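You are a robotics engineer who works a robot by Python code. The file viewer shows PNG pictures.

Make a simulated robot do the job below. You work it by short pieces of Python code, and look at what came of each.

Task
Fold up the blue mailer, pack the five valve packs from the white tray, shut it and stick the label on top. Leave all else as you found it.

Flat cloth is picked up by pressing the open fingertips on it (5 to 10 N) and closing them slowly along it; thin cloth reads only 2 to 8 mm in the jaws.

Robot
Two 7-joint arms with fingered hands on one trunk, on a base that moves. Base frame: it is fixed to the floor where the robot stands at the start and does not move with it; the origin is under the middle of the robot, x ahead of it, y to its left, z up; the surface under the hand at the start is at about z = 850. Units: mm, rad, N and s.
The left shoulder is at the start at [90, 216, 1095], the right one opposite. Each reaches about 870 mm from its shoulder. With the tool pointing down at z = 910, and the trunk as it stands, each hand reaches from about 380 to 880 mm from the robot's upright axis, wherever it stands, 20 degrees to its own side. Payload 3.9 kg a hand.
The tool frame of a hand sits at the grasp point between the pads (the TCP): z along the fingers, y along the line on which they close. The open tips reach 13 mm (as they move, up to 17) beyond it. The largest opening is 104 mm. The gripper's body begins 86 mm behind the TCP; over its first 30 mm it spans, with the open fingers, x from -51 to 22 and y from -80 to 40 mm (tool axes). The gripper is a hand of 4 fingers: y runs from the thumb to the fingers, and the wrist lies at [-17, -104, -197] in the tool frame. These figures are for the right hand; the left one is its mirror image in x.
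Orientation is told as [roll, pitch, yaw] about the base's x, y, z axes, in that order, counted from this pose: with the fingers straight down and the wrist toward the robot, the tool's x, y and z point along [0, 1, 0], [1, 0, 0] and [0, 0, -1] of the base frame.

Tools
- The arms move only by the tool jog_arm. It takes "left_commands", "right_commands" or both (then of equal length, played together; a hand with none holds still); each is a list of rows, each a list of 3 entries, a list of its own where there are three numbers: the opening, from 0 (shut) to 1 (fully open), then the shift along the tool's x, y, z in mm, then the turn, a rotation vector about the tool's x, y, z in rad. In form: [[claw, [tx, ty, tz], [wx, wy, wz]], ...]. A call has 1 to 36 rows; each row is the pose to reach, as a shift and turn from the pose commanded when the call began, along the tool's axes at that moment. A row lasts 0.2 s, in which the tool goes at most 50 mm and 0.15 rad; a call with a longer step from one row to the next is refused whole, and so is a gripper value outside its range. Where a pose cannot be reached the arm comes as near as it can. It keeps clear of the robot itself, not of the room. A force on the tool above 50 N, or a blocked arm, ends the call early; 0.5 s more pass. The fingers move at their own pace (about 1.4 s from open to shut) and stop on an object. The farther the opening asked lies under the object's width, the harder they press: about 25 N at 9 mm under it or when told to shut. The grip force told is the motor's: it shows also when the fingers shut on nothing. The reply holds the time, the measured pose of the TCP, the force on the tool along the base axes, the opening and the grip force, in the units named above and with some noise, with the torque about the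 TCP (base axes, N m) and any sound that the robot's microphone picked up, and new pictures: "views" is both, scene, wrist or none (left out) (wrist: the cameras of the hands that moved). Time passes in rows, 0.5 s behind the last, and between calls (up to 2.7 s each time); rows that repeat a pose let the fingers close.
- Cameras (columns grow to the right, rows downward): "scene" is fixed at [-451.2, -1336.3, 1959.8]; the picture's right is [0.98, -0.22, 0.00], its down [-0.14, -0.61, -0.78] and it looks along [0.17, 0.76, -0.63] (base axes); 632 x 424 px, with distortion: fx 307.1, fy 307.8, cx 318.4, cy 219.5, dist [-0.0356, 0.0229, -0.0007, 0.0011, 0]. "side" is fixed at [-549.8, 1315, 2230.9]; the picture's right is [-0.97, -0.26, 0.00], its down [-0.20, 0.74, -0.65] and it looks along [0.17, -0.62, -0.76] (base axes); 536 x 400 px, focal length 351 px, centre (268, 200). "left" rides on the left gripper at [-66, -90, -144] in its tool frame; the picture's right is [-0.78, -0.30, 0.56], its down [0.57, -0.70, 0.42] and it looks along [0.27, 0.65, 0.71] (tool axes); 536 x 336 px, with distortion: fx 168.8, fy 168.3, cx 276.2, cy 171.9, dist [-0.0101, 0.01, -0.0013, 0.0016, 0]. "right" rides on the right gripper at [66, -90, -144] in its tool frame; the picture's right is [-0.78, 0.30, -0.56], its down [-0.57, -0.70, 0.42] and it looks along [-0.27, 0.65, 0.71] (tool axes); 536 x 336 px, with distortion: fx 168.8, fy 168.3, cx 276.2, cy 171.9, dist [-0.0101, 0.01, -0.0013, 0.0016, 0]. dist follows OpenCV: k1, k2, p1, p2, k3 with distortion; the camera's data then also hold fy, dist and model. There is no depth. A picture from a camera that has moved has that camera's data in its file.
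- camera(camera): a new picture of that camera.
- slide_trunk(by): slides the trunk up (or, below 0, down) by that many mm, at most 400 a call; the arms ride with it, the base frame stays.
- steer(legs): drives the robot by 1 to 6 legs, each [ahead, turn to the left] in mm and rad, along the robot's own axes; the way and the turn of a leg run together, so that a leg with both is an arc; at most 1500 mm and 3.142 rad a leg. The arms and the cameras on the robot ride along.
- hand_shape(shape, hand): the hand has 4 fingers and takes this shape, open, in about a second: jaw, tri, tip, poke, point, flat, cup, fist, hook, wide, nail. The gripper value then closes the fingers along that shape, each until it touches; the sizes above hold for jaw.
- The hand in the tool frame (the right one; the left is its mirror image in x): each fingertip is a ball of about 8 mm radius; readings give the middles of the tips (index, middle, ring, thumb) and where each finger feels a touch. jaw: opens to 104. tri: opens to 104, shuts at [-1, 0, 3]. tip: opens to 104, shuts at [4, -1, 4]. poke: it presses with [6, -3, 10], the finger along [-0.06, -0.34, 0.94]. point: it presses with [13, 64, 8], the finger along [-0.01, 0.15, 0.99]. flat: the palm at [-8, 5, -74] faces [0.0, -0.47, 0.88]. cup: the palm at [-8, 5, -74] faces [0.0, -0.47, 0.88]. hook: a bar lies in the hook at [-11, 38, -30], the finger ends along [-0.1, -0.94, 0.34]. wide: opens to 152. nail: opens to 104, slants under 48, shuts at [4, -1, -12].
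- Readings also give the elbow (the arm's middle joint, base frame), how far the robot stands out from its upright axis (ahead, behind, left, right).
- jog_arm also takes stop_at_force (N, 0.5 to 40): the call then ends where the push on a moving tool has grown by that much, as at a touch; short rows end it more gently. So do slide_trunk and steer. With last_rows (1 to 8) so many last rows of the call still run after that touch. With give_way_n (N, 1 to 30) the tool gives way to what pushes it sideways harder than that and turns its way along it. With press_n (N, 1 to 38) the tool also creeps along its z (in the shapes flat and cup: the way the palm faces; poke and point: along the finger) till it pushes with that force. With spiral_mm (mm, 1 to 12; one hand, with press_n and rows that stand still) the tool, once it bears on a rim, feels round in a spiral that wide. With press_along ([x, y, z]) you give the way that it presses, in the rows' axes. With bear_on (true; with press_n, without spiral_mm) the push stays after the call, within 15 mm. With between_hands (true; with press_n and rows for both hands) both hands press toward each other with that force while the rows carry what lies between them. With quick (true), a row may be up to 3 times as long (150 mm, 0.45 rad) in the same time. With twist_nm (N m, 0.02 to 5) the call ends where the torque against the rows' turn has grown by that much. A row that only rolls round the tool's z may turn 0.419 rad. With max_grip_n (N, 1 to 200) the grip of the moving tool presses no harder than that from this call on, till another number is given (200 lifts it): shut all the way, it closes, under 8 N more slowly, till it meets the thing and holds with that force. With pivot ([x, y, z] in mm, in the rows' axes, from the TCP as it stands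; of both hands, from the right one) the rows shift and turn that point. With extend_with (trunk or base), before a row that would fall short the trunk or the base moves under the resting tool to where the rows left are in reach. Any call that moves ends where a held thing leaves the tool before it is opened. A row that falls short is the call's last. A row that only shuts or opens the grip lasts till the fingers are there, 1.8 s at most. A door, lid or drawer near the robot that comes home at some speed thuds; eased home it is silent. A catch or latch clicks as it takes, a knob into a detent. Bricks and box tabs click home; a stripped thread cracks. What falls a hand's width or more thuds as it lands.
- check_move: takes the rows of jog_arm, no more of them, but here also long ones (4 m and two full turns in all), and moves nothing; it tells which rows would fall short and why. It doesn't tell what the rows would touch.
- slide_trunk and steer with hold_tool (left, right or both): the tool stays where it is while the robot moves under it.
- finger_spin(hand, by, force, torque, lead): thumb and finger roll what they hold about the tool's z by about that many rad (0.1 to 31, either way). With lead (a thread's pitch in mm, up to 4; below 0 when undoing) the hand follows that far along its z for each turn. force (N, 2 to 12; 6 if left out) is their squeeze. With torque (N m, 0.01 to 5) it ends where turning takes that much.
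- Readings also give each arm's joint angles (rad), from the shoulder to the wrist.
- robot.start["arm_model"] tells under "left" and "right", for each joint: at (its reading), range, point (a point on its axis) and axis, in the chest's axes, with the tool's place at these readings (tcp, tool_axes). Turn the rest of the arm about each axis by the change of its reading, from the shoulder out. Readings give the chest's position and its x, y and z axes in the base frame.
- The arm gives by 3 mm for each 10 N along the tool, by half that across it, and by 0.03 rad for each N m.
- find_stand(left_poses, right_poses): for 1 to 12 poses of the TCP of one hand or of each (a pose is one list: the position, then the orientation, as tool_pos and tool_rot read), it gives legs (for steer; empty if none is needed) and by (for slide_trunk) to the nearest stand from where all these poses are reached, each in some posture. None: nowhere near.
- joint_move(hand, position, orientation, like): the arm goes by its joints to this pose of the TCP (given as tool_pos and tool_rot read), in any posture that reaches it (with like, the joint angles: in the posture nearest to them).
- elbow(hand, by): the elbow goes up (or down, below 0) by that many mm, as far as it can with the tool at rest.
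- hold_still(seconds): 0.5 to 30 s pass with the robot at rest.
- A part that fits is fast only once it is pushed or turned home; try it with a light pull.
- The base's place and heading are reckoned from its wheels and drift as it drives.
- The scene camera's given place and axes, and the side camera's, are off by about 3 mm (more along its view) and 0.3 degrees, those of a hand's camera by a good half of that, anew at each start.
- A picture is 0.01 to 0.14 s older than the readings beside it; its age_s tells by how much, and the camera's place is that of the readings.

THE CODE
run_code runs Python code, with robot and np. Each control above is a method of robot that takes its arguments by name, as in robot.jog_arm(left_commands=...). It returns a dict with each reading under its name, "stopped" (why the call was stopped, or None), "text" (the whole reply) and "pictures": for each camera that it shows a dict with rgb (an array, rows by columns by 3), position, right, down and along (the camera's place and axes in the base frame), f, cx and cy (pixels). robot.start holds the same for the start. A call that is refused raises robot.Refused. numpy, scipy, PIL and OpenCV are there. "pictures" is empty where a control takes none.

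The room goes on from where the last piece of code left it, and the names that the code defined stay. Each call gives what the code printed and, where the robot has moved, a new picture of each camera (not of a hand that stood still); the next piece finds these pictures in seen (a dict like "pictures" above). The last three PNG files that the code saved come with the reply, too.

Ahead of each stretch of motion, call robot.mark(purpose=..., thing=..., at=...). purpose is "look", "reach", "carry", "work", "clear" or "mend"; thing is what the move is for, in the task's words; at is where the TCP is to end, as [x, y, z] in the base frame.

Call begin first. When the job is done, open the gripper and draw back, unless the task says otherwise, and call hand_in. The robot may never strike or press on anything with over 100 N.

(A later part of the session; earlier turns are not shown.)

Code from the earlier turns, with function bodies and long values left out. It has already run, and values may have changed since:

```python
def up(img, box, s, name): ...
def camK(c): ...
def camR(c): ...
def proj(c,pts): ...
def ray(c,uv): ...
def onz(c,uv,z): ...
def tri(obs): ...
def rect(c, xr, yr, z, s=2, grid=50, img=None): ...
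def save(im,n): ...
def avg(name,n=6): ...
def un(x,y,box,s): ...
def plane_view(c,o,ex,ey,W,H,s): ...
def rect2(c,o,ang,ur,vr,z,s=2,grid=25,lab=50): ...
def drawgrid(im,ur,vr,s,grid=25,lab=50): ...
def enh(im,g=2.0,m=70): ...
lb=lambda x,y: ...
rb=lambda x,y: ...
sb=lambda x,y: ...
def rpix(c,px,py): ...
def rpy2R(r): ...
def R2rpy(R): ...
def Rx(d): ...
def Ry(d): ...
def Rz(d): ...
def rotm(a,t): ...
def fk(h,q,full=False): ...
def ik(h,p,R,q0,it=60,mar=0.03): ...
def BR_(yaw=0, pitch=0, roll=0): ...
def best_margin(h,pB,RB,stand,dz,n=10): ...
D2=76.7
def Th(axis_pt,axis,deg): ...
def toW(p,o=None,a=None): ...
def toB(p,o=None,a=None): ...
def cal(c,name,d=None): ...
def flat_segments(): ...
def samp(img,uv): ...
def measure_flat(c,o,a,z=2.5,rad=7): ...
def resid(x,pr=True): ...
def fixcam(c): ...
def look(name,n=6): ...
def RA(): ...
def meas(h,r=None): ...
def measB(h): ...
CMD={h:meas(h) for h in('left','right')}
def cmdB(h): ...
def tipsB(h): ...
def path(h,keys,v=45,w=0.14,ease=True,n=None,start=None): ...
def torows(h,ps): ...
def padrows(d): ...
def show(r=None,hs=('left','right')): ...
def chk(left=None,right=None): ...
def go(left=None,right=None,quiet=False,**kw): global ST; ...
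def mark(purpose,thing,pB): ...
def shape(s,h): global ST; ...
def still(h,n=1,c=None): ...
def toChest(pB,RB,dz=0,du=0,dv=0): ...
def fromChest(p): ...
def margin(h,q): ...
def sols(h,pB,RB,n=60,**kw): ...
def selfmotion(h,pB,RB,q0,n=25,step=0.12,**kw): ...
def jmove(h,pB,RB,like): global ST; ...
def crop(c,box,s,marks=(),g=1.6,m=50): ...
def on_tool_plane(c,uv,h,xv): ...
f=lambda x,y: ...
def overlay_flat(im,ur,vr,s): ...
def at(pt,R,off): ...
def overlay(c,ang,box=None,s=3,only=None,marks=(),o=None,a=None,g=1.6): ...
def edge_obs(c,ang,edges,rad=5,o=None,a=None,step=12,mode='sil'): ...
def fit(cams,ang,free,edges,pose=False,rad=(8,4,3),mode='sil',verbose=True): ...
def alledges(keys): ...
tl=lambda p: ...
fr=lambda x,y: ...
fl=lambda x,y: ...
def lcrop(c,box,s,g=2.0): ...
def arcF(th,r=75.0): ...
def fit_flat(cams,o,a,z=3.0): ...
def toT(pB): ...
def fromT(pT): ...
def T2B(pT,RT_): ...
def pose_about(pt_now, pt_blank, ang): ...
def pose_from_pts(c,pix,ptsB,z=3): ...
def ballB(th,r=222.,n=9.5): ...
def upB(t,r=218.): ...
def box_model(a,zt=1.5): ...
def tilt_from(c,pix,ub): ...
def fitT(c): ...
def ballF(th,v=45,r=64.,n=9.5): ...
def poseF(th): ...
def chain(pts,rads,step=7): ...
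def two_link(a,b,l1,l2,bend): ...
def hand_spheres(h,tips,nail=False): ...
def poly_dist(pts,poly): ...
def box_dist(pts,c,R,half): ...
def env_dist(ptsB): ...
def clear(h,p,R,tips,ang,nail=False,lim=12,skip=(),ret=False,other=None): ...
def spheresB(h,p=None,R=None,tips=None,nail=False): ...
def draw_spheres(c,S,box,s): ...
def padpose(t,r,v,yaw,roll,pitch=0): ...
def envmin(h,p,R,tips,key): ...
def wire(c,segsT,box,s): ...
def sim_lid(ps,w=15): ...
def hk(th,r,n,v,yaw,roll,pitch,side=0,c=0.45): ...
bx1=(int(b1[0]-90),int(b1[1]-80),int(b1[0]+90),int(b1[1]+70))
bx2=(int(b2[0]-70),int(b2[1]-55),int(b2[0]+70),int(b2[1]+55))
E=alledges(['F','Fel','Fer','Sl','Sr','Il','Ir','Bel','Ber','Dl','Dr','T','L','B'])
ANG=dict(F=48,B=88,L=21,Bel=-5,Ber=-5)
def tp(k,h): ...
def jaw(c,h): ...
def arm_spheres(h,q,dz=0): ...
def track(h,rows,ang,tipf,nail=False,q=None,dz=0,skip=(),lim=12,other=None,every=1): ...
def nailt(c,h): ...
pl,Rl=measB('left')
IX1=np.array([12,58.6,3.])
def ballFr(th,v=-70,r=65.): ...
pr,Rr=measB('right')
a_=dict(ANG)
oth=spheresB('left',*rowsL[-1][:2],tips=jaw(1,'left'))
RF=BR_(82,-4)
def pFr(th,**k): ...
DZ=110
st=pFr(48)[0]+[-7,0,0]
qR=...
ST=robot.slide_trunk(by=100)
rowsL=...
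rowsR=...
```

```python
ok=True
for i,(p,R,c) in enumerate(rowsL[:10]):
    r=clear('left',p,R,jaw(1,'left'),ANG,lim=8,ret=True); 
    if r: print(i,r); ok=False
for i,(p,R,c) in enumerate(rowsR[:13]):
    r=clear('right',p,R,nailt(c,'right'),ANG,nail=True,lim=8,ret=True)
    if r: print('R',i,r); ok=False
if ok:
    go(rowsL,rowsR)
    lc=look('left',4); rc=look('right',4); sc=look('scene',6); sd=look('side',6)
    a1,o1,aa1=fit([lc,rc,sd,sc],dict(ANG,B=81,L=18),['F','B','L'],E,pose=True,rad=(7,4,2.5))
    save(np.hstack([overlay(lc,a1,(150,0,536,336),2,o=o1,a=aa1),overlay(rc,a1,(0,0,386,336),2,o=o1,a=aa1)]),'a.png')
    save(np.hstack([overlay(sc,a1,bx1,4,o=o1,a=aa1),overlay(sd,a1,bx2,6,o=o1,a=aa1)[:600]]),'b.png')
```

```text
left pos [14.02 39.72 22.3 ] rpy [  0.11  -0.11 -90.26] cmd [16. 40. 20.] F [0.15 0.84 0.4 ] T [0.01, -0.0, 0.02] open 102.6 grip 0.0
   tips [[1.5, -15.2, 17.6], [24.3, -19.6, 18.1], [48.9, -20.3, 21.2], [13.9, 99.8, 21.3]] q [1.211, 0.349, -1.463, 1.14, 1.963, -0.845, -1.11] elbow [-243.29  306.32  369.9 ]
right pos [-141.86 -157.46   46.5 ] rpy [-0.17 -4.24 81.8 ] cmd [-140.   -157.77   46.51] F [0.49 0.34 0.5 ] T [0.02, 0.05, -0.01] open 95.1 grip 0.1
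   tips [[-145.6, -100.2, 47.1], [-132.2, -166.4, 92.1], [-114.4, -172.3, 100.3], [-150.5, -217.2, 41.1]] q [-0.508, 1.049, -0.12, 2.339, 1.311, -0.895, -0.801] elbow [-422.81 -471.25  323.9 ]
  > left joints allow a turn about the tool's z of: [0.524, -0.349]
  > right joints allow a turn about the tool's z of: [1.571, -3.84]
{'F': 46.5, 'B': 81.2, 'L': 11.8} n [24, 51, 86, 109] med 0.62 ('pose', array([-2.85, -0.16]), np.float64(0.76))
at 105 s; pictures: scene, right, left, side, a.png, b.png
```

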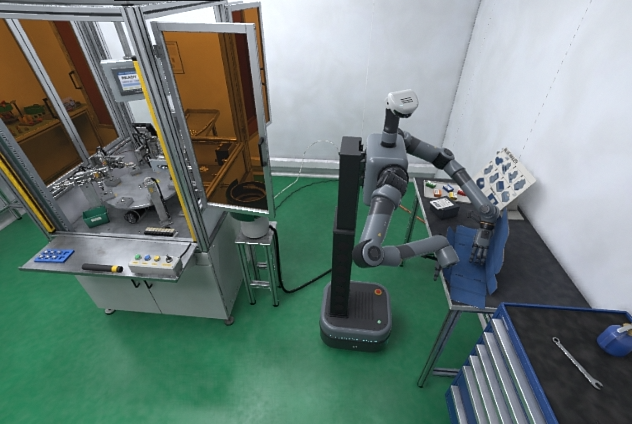

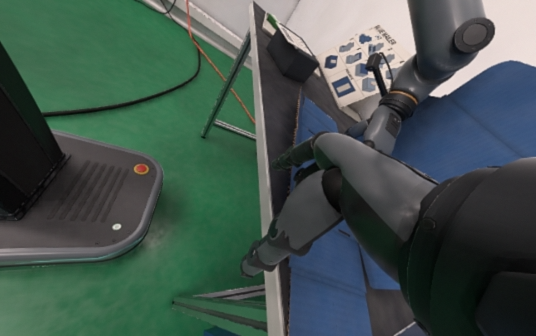

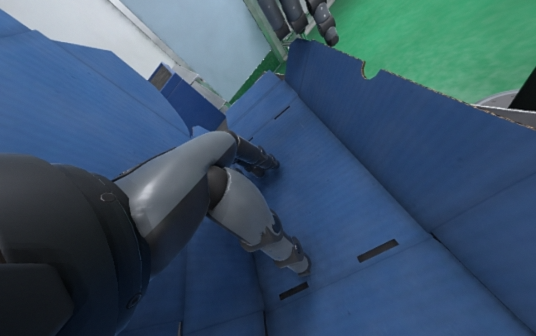

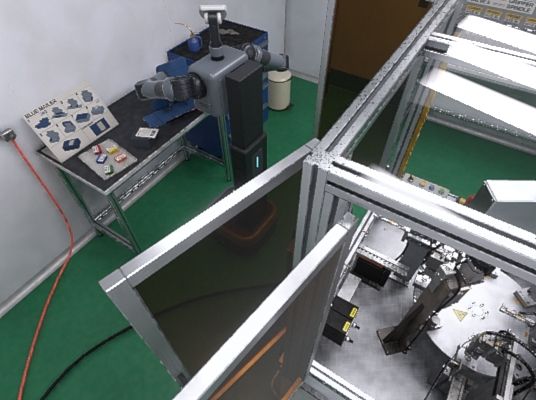

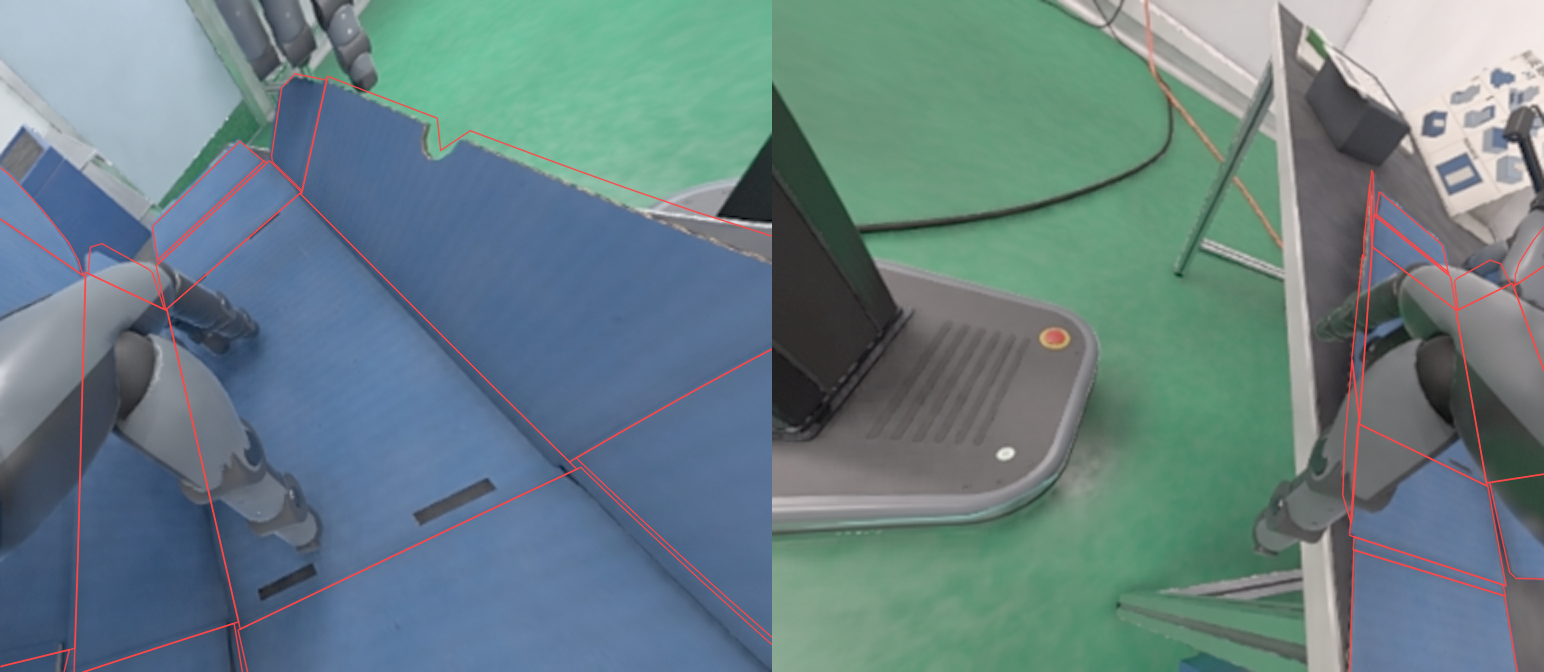

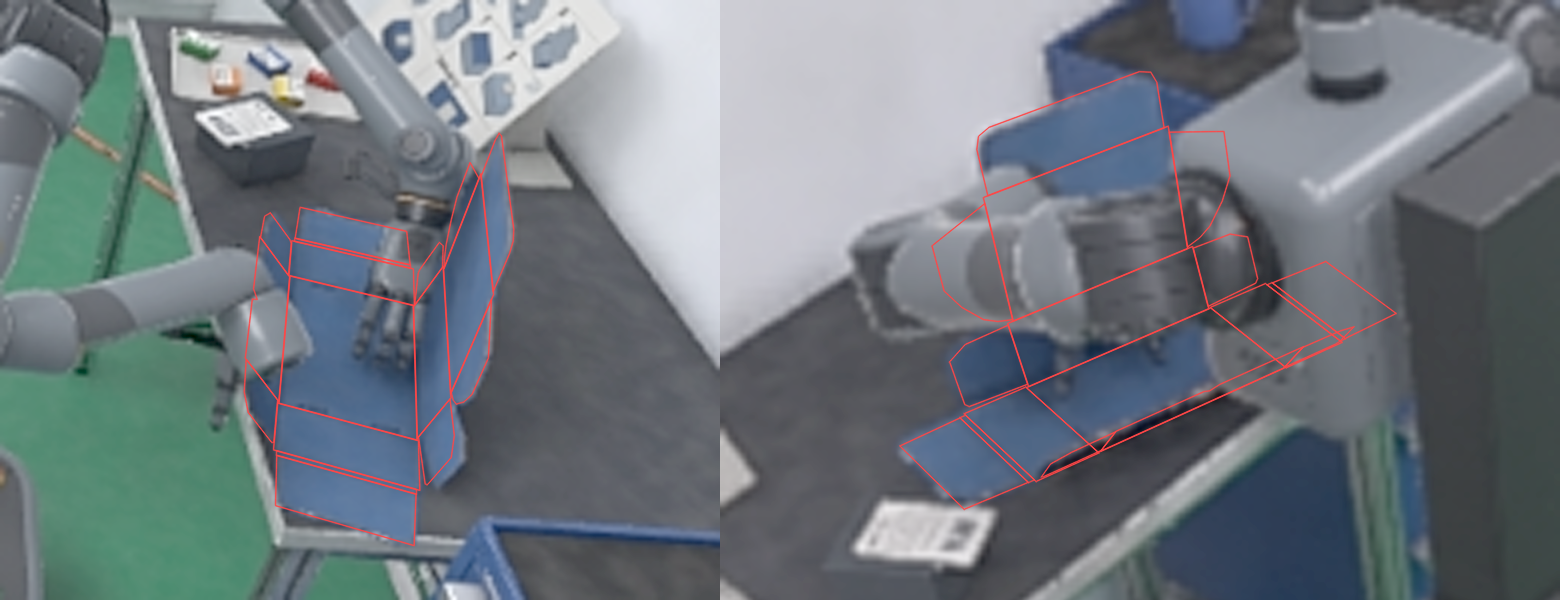

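```python
mark('work','blue mailer',(15,40,13))
CMD['left']=meas('left')
go(left=still('left',4),press_n=10,bear_on=True)
lc=look('left',4); rc=look('right',4); sc=look('scene',6); sd=look('side',6)
a1,o1,aa1=fit([lc,rc,sd,sc],dict(ANG,B=76,L=18),['F','B','L'],E,pose=True,rad=(7,4,2.5))
fit([sd,sc],dict(ANG,B=76,L=18),['F','B','L'],E,pose=True,rad=(4,2.5))
save(np.hstack([overlay(lc,a1,(150,0,536,336),2,o=o1,a=aa1),overlay(rc,a1,(150,0,536,336),2,o=o1,a=aa1)]),'a.png')
save(np.hstack([crop(sc,(425,205,525,315),8),overlay(sc,a1,(425,205,525,315),8,o=o1,a=aa1)]),'b.png')
```

```text
left pos [12.87 40.14 14.5 ] rpy [  0.29  -0.97 -90.15] cmd [12.87 40.14 14.5 ] F [-1.43  2.05  9.4 ] T [-0.5, -0.03, -0.02] open 102.1 grip 0.0
   tips [[0.5, -14.9, 10.6], [23.8, -20.1, 12.7], [47.9, -19.9, 14.4], [12.6, 100.2, 12.6]] q [1.187, 0.333, -1.447, 1.107, 1.965, -0.846, -1.148] elbow [-242.98  302.38  361.4 ]
  > left_mean force: [-0.02, 1.29, 4.24]
  > left_still pressing with: 10
  > left_touch: [-, [10.2, 63.4, 11.7], -, -]
  > right_mean force: [-0.13, 0.04, 0.1]
  > left joints allow a turn about the tool's z of: [0.349, -0.349]
{'F': 45.8, 'B': 82.4, 'L': 10.1} n [27, 53, 90, 109] med 0.58 ('pose', array([-2.24, -0.32]), np.float64(0.58))
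{'F': 43.1, 'B': 78.6, 'L': 16.0} n [98, 133] med 0.45 ('pose', array([1.03, 1.21]), np.float64(0.24))
at 106 s; pictures: scene, left, side, a.png, b.png
```

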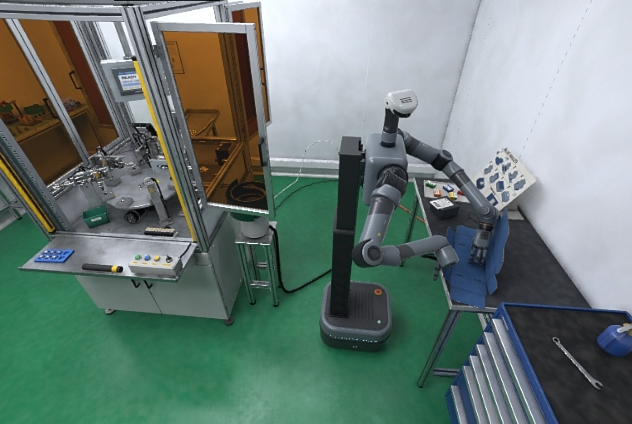

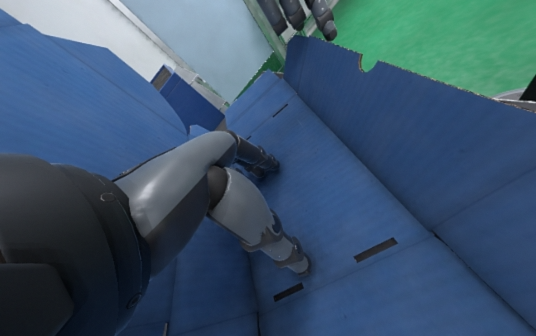

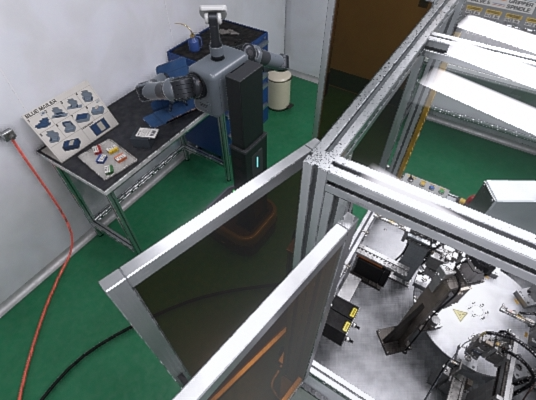

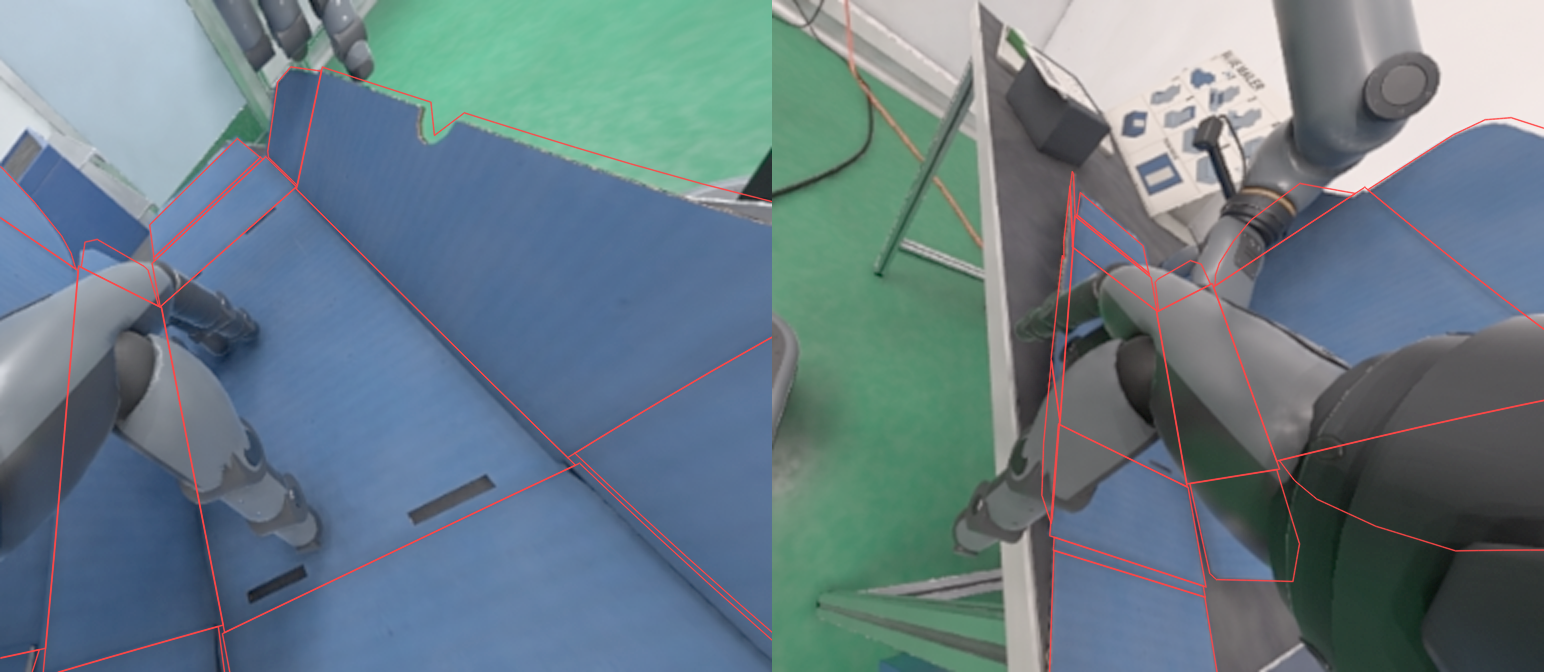

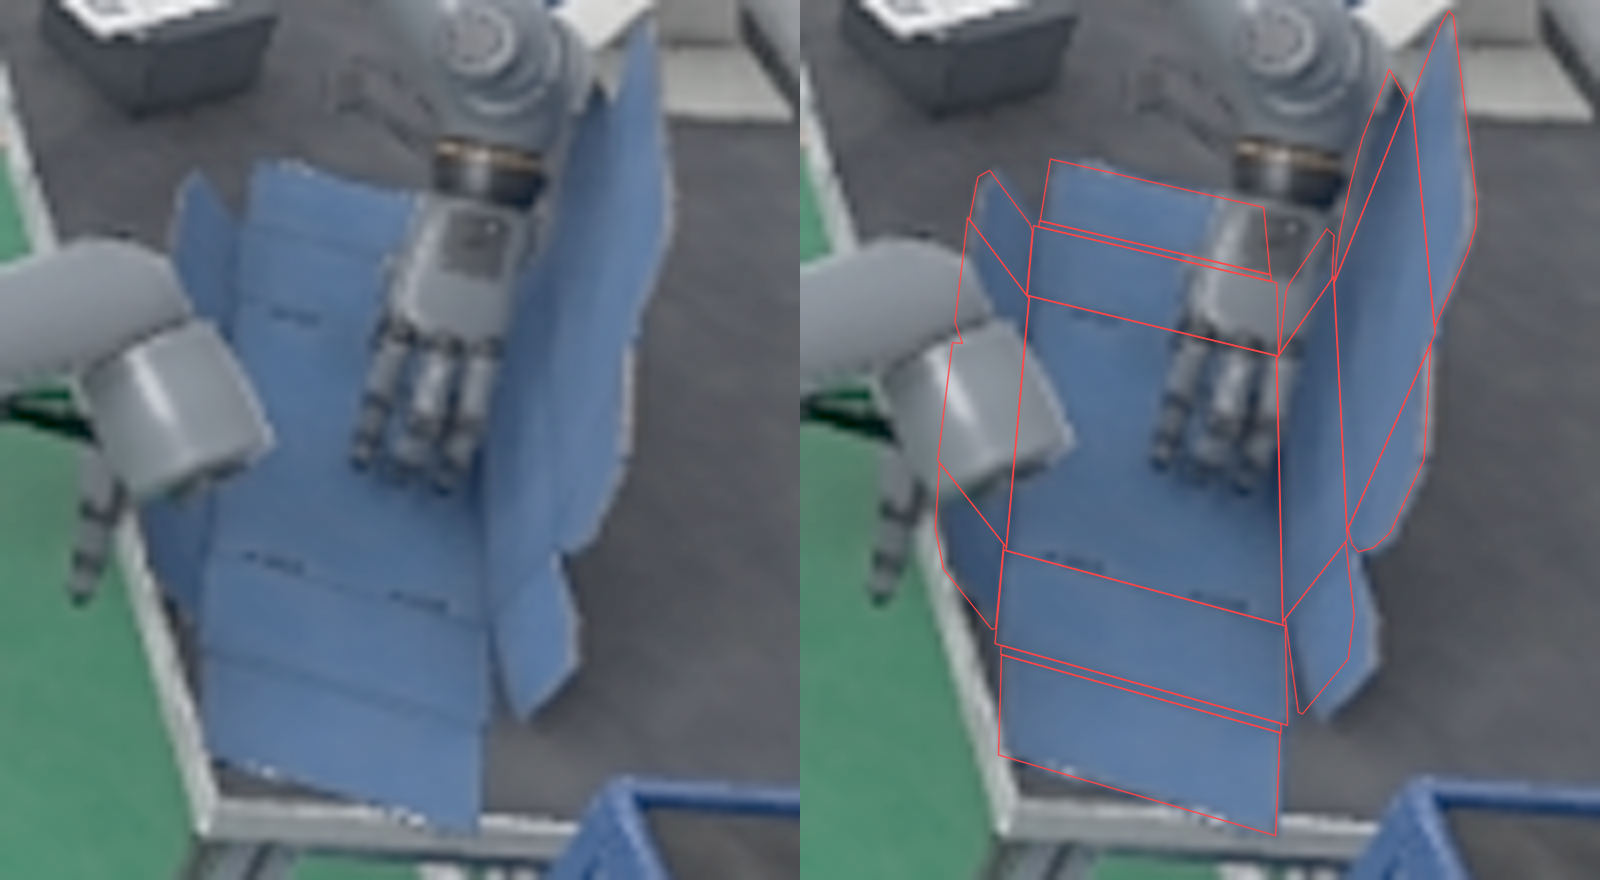

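```python
p,R=cmdB('left'); p=p+[0,0,-3.5]   # true command lies a little lower
p0,R0_=cmdB('left')
R1=Rx(-1.8)@R0_
go(left=[(p0+[0,0,-0.5],R1,1)]*3,press_n=12,bear_on=True)
```

```text
left pos [13.82 38.6  12.  ] rpy [  0.29  -2.23 -90.26] cmd [13.82 38.6  12.  ] F [-1.32  1.89 12.4 ] T [-0.1, -0.08, -0.02] open 102.9 grip 0.1
   tips [[1.3, -16.5, 9.3], [25.2, -22.3, 10.8], [48.8, -21.5, 13.2], [14.1, 99.2, 8.9]] q [1.173, 0.33, -1.426, 1.091, 1.976, -0.855, -1.176] elbow [-247.12  304.13  357.9 ]
  > left_mean force: [0.45, 2.14, 10.89]
  > left_still pressing with: 12
  > left_touch: [-, [9.7, 62.5, 11.3], -, [0.4, -61.2, 7.5]]
  > right_mean force: [-0.11, -0.04, -0.17]
  > left joints allow a turn about the tool's z of: [0.349, -0.349]
at 109 s; pictures: scene, side
```

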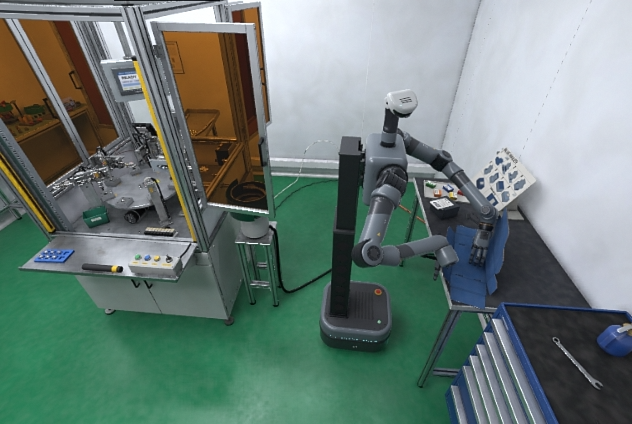

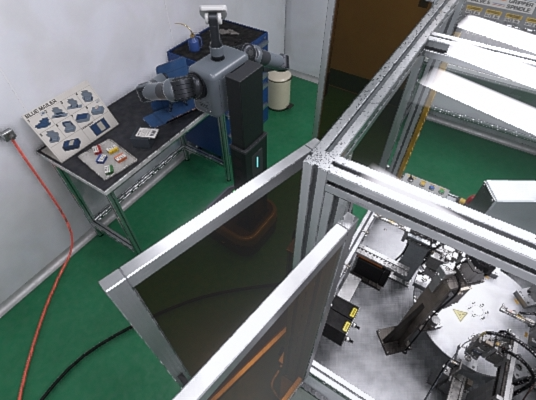

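```python
mark('work','blue mailer',pFr(140)[0])
rows=[pFr(t) for t in (48,56,67,79,91,103,114,123,130,134)]
go(right=rows)
print('L',RA().T@np.array(ST['left_force']),ST['left_torque'],measB('left')[0])
def wallang(tip,front=True,n=9.5):
    x=(tip[0]+D2) if front else (D2-tip[0]); z=tip[2]-1.5; r=np.hypot(x,z); return np.degrees(np.arctan2(z,-x)+np.arcsin(n/r)),r
print(wallang(tipsB('right')[0]))
lc=look('left',3); save(overlay(lc,dict(ANG,F=132,B=78,L=17),(150,0,536,336),3),'a.png')
```

```text
right pos [ -37.81 -158.34   55.5 ] rpy [-0.11 -4.3  82.37] cmd [ -34.66 -157.77   53.76] F [-3.4  -0.55  0.2 ] T [0.06, 0.0, 0.19] open 92.5 grip 0.0
   tips [[-42.5, -96.0, 57.9], [-28.0, -167.3, 101.1], [-10.1, -173.0, 109.3], [-45.8, -218.2, 50.1]] q [-0.131, 1.025, -0.197, 2.044, 1.464, -1.026, -0.859] elbow [-333.72 -449.65  299.8 ]
  > left_still pressing with: 12
  > left_touch: [-, [9.1, 63.9, 11.7], -, [0.5, -61.2, 7.3]]
  > right_touch: [[8.1, 65.3, 4.5], -, -, -]
  > right joints allow a turn about the tool's z of: [2.793, -2.967]
L [ 0.37  0.87 10.  ] [0.02, -0.06, 0.07] [14.04 38.63 11.7 ]
(np.float64(129.55093351174008), np.float64(65.94476382230904))
at 111 s; pictures: scene, right, side, a.png
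```

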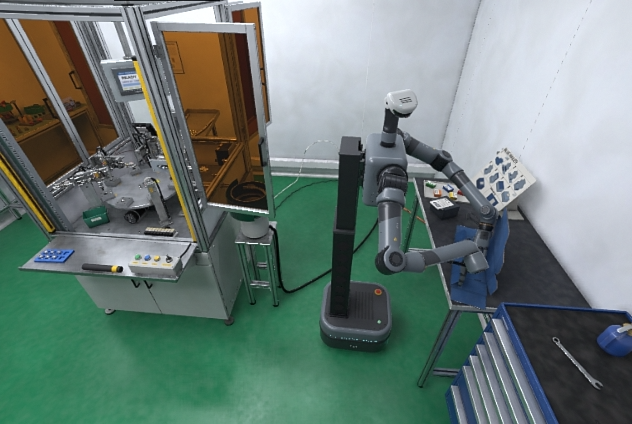

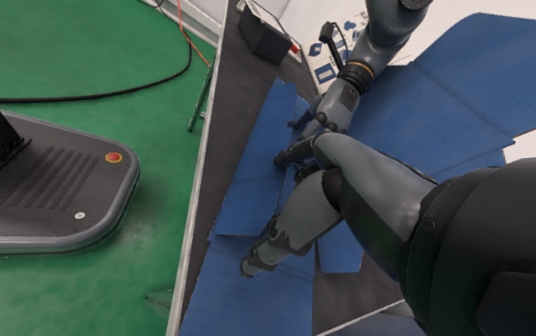

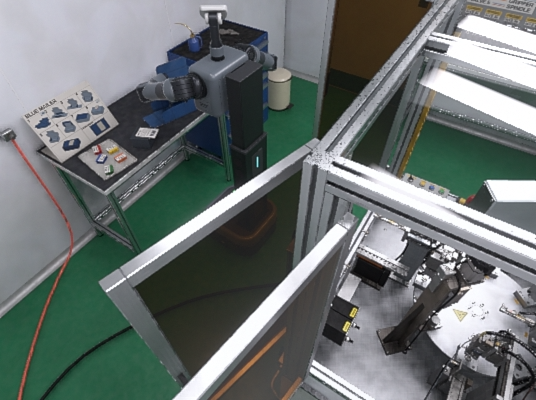

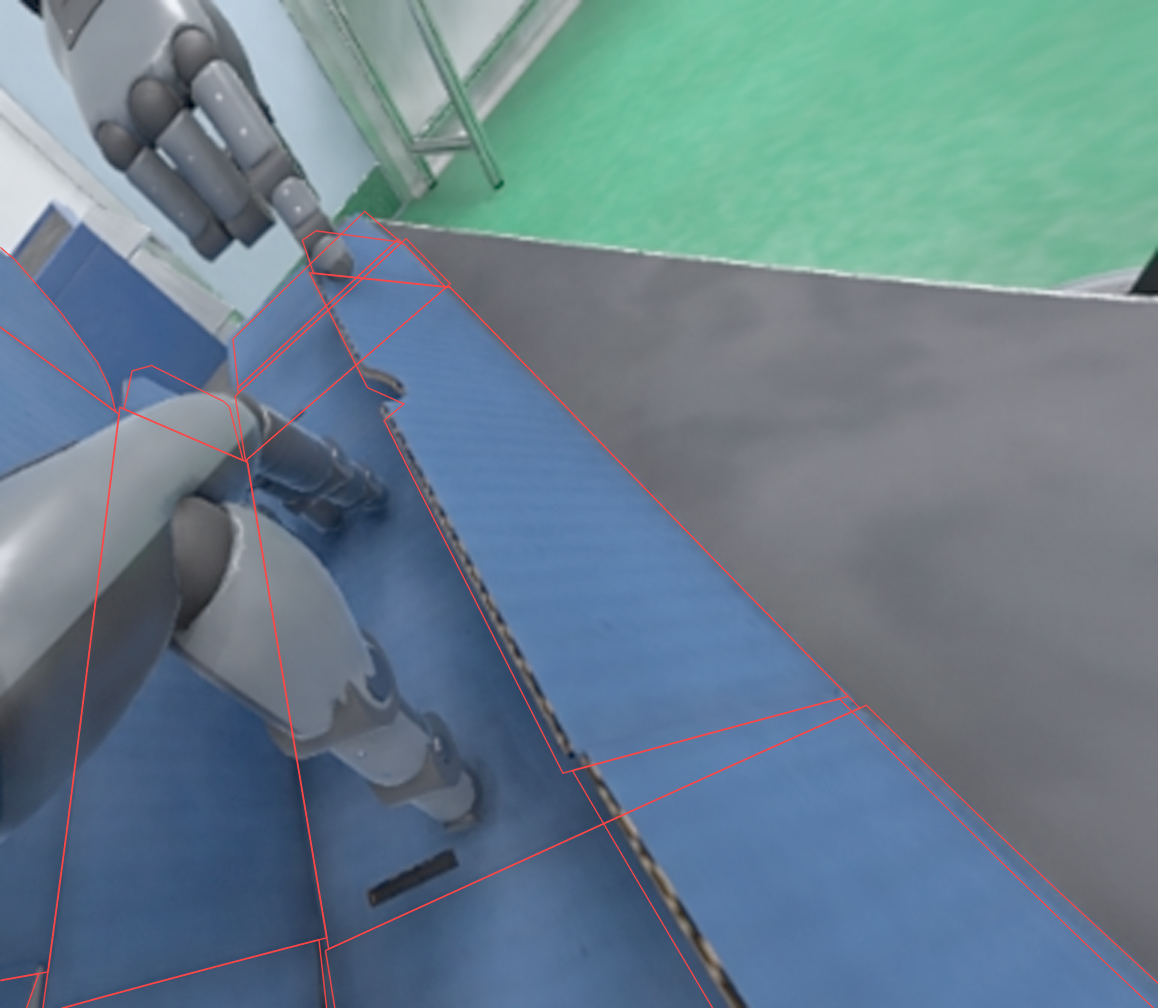

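```python
rows=[pFr(t,r=62) for t in (138,141,144,147,150,153)]
go(right=rows,stop_at_force=5)
print(wallang(tipsB('right')[0]))
ST=robot.hold_still(seconds=3); print(RA().T@np.array(ST['right_mean force']),wallang(tipsB('right')[0]))
lc=look('left',3); save(overlay(lc,dict(ANG,F=wallang(tipsB('right')[0])[0],B=78,L=17),(150,0,536,336),3),'a.png')
```

```text
right pos [ -33.86 -157.9    50.1 ] rpy [ 0.06 -4.81 82.31] cmd [ -33.86 -157.9    50.1 ] F [-2.71  0.91  4.2 ] T [0.22, 0.05, 0.15] open 91.6 grip 0.1
   tips [[-37.9, -109.4, 48.2], [-24.0, -167.2, 95.6], [-6.1, -173.1, 103.7], [-41.9, -217.7, 44.1]] q [-0.113, 1.011, -0.209, 2.018, 1.471, -1.025, -0.876] elbow [-338.19 -446.92  293.6 ]
  > left_still pressing with: 12
  > left_touch: [-, [8.8, 61.8, 11.8], -, [-2.9, -65.1, 7.8]]
  > right_touch: [[7.2, 53.5, 12.0], -, -, -]
  > right joints allow a turn about the tool's z of: [2.793, -2.967]
  > stopped in row 4 (right hand): the force on the tool changed by as much as was asked; the commanded pose now lies on the row's line, as far along as the tool got
(np.float64(138.72170837566134), np.float64(60.70102384432343))
[-2.52 -0.87  3.26] (np.float64(138.50419371543035), np.float64(61.174202853230554))
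at 118 s; pictures: scene, right, left, side, a.png
```

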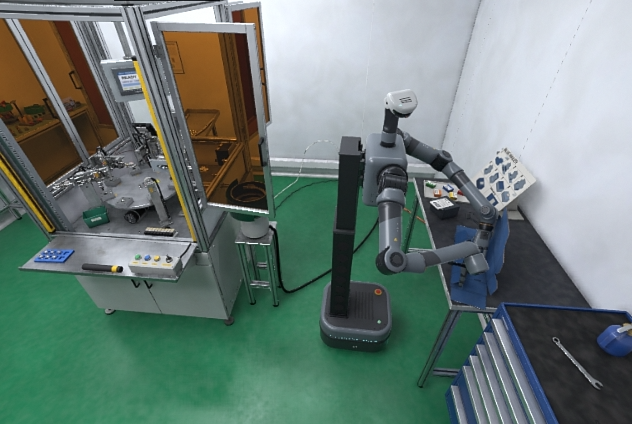

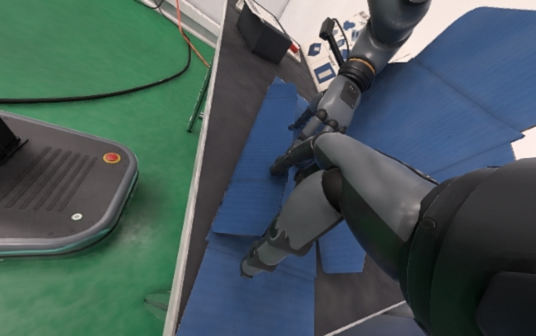

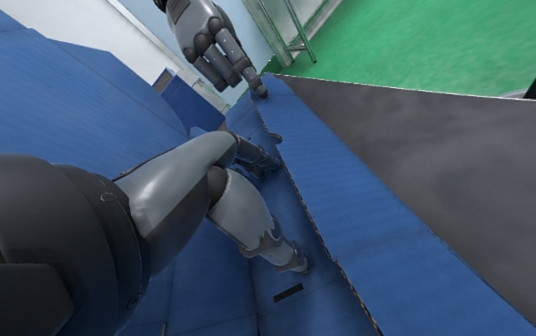

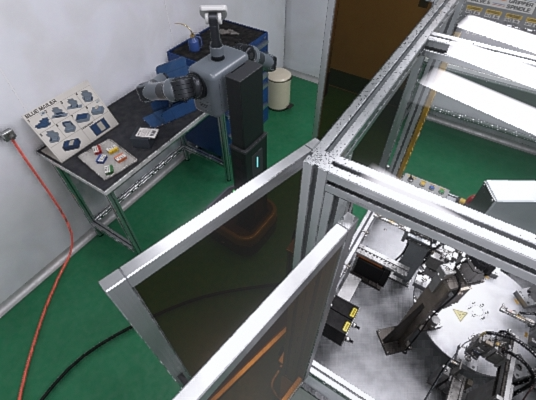

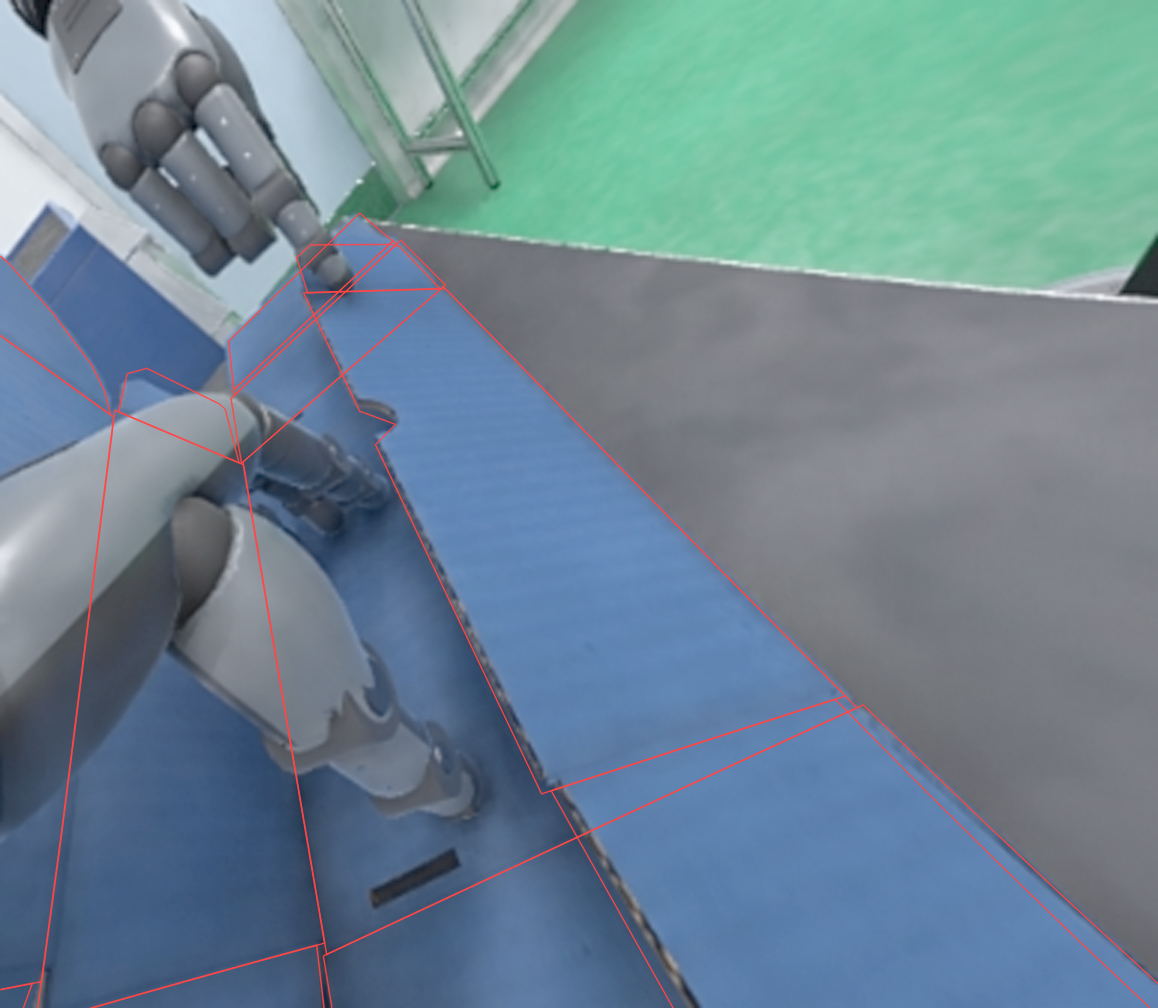

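```python
p,R=cmdB('right'); t0=tipsB('right')[0]
rows=[(p+ballFr(t,v=0,r=60)-ballFr(138.5,v=0,r=60)+[0,dv,0],R,1) for t,dv in ((143,2),(146,4),(149,5),(152,6),(155,7),(158,7))]
go(right=rows,stop_at_force=5)
print(wallang(tipsB('right')[0]))
ST=robot.hold_still(seconds=2); print(RA().T@np.array(ST['right_mean force']),wallang(tipsB('right')[0]))
lc=look('left',3); save(overlay(lc,dict(ANG,F=wallang(tipsB('right')[0])[0],B=78,L=17),(150,0,536,336),3),'a.png')
```

```text
right pos [ -33.89 -157.68   49.6 ] rpy [ 0.11 -4.81 82.54] cmd [ -33.89 -157.68   49.6 ] F [-3.4  -1.77  4.2 ] T [0.25, 0.06, 0.19] open 90.3 grip 0.0
   tips [[-37.6, -108.3, 48.4], [-23.9, -167.0, 95.1], [-6.0, -172.8, 103.2], [-41.7, -217.5, 43.6]] q [-0.11, 1.009, -0.213, 2.012, 1.471, -1.025, -0.88] elbow [-335.87 -445.18  294.9 ]
  > left_still pressing with: 12
  > left_touch: [-, [9.8, 62.5, 12.3], -, [-2.6, -64.4, 8.2]]
  > right_touch: [[6.2, 53.5, 11.4], -, -, -]
  > right joints allow a turn about the tool's z of: [2.793, -2.967]
  > stopped in row 3 (right hand): the force on the tool changed by as much as was asked; the commanded pose now lies on the row's line, as far along as the tool got
(np.float64(138.76561457563258), np.float64(61.03249420026068))
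[-3.15 -2.    3.94] (np.float64(138.83216444220474), np.float64(59.746617513034664))
at 123 s; pictures: scene, side, a.png
```

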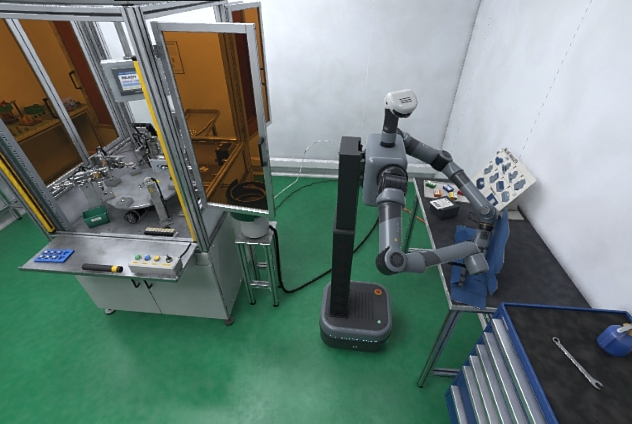

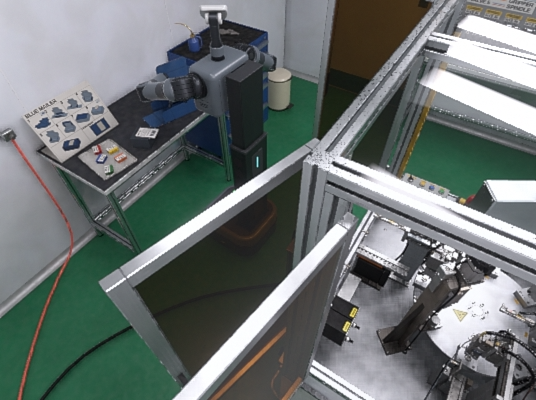

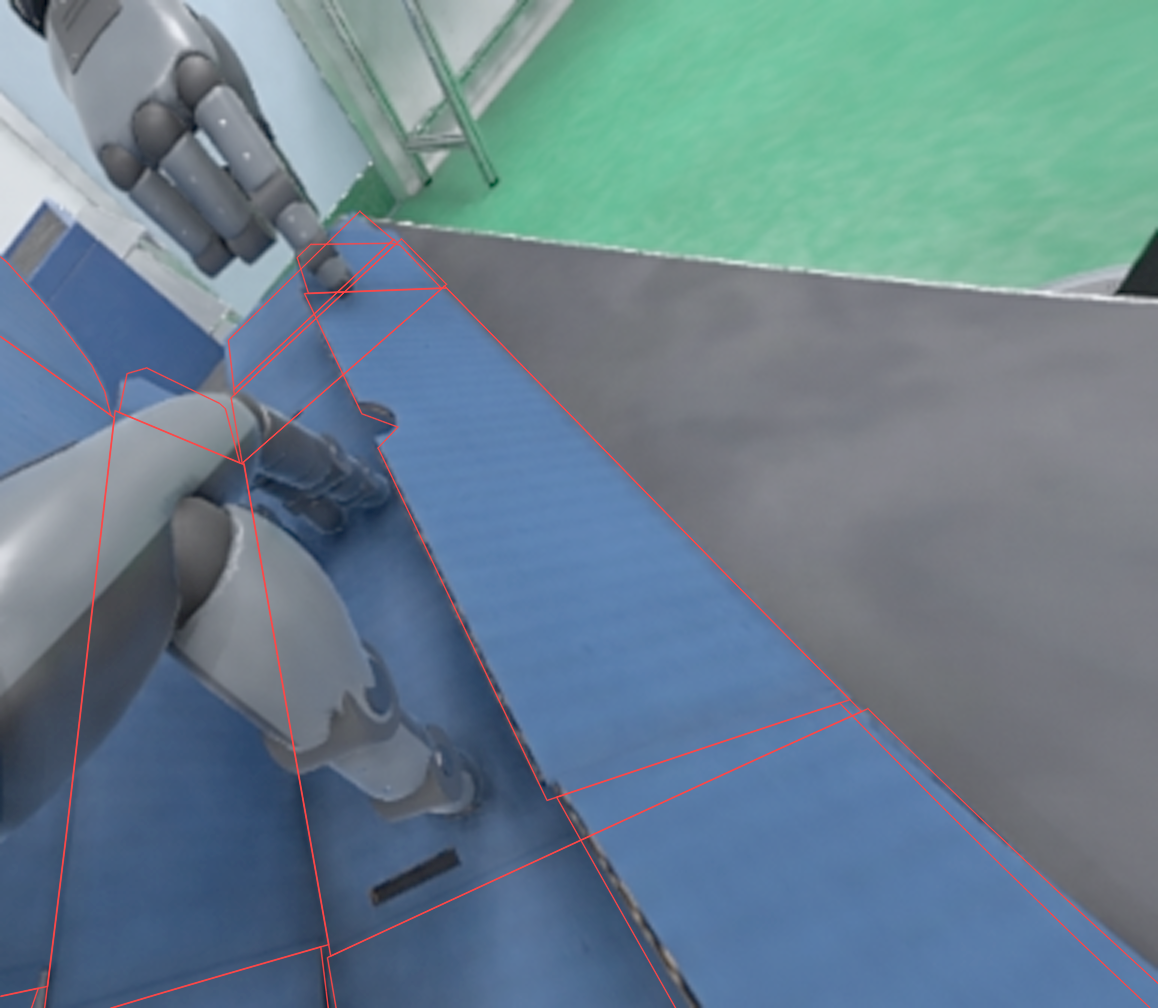

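```python
mark('clear','blue mailer',(-118,-185,55))
rows=[pFr(t) for t in (133,122,108,94,82)]+[(np.array([-108,-166,60.]),RF,1),(np.array([-116,-178,55.]),RF,1)]
go(right=rows)
lc=look('left',4); rc=look('right',4); sc=look('scene',6); sd=look('side',6)
a1,o1,aa1=fit([lc,rc,sd,sc],dict(ANG,F=75,B=78,L=16,Ber=-10),['F','B','L'],E,pose=False,rad=(9,5,2.5))
save(np.hstack([overlay(lc,a1,(150,0,536,336),2,o=o1,a=aa1),overlay(rc,a1,(150,0,536,336),2,o=o1,a=aa1)]),'a.png')
save(np.hstack([crop(sc,(425,205,525,315),8),overlay(sc,a1,(425,205,525,315),8,o=o1,a=aa1)]),'b.png')
```

```text
right pos [-115.48 -174.28   53.2 ] rpy [-0.4  -3.44 81.28] cmd [-116. -178.   55.] F [ 0.02 -0.72  0.1 ] T [0.01, 0.02, 0.01] open 97.3 grip 0.1
   tips [[-118.2, -115.2, 54.0], [-106.0, -182.7, 98.9], [-88.2, -188.6, 107.3], [-124.6, -234.0, 48.7]] q [-0.454, 1.077, -0.08, 2.276, 1.395, -0.925, -0.831] elbow [-402.95 -474.71  327.7 ]
  > left_still pressing with: 12
  > left_touch: [-, [9.8, 63.1, 12.7], -, [-3.6, -63.6, 7.3]]
  > right joints allow a turn about the tool's z of: [1.92, -3.142]
{'F': 78.1, 'B': 79.8, 'L': 14.1} n [18, 81, 89, 155] med 0.73
at 126 s; pictures: scene, right, side, a.png, b.png
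```

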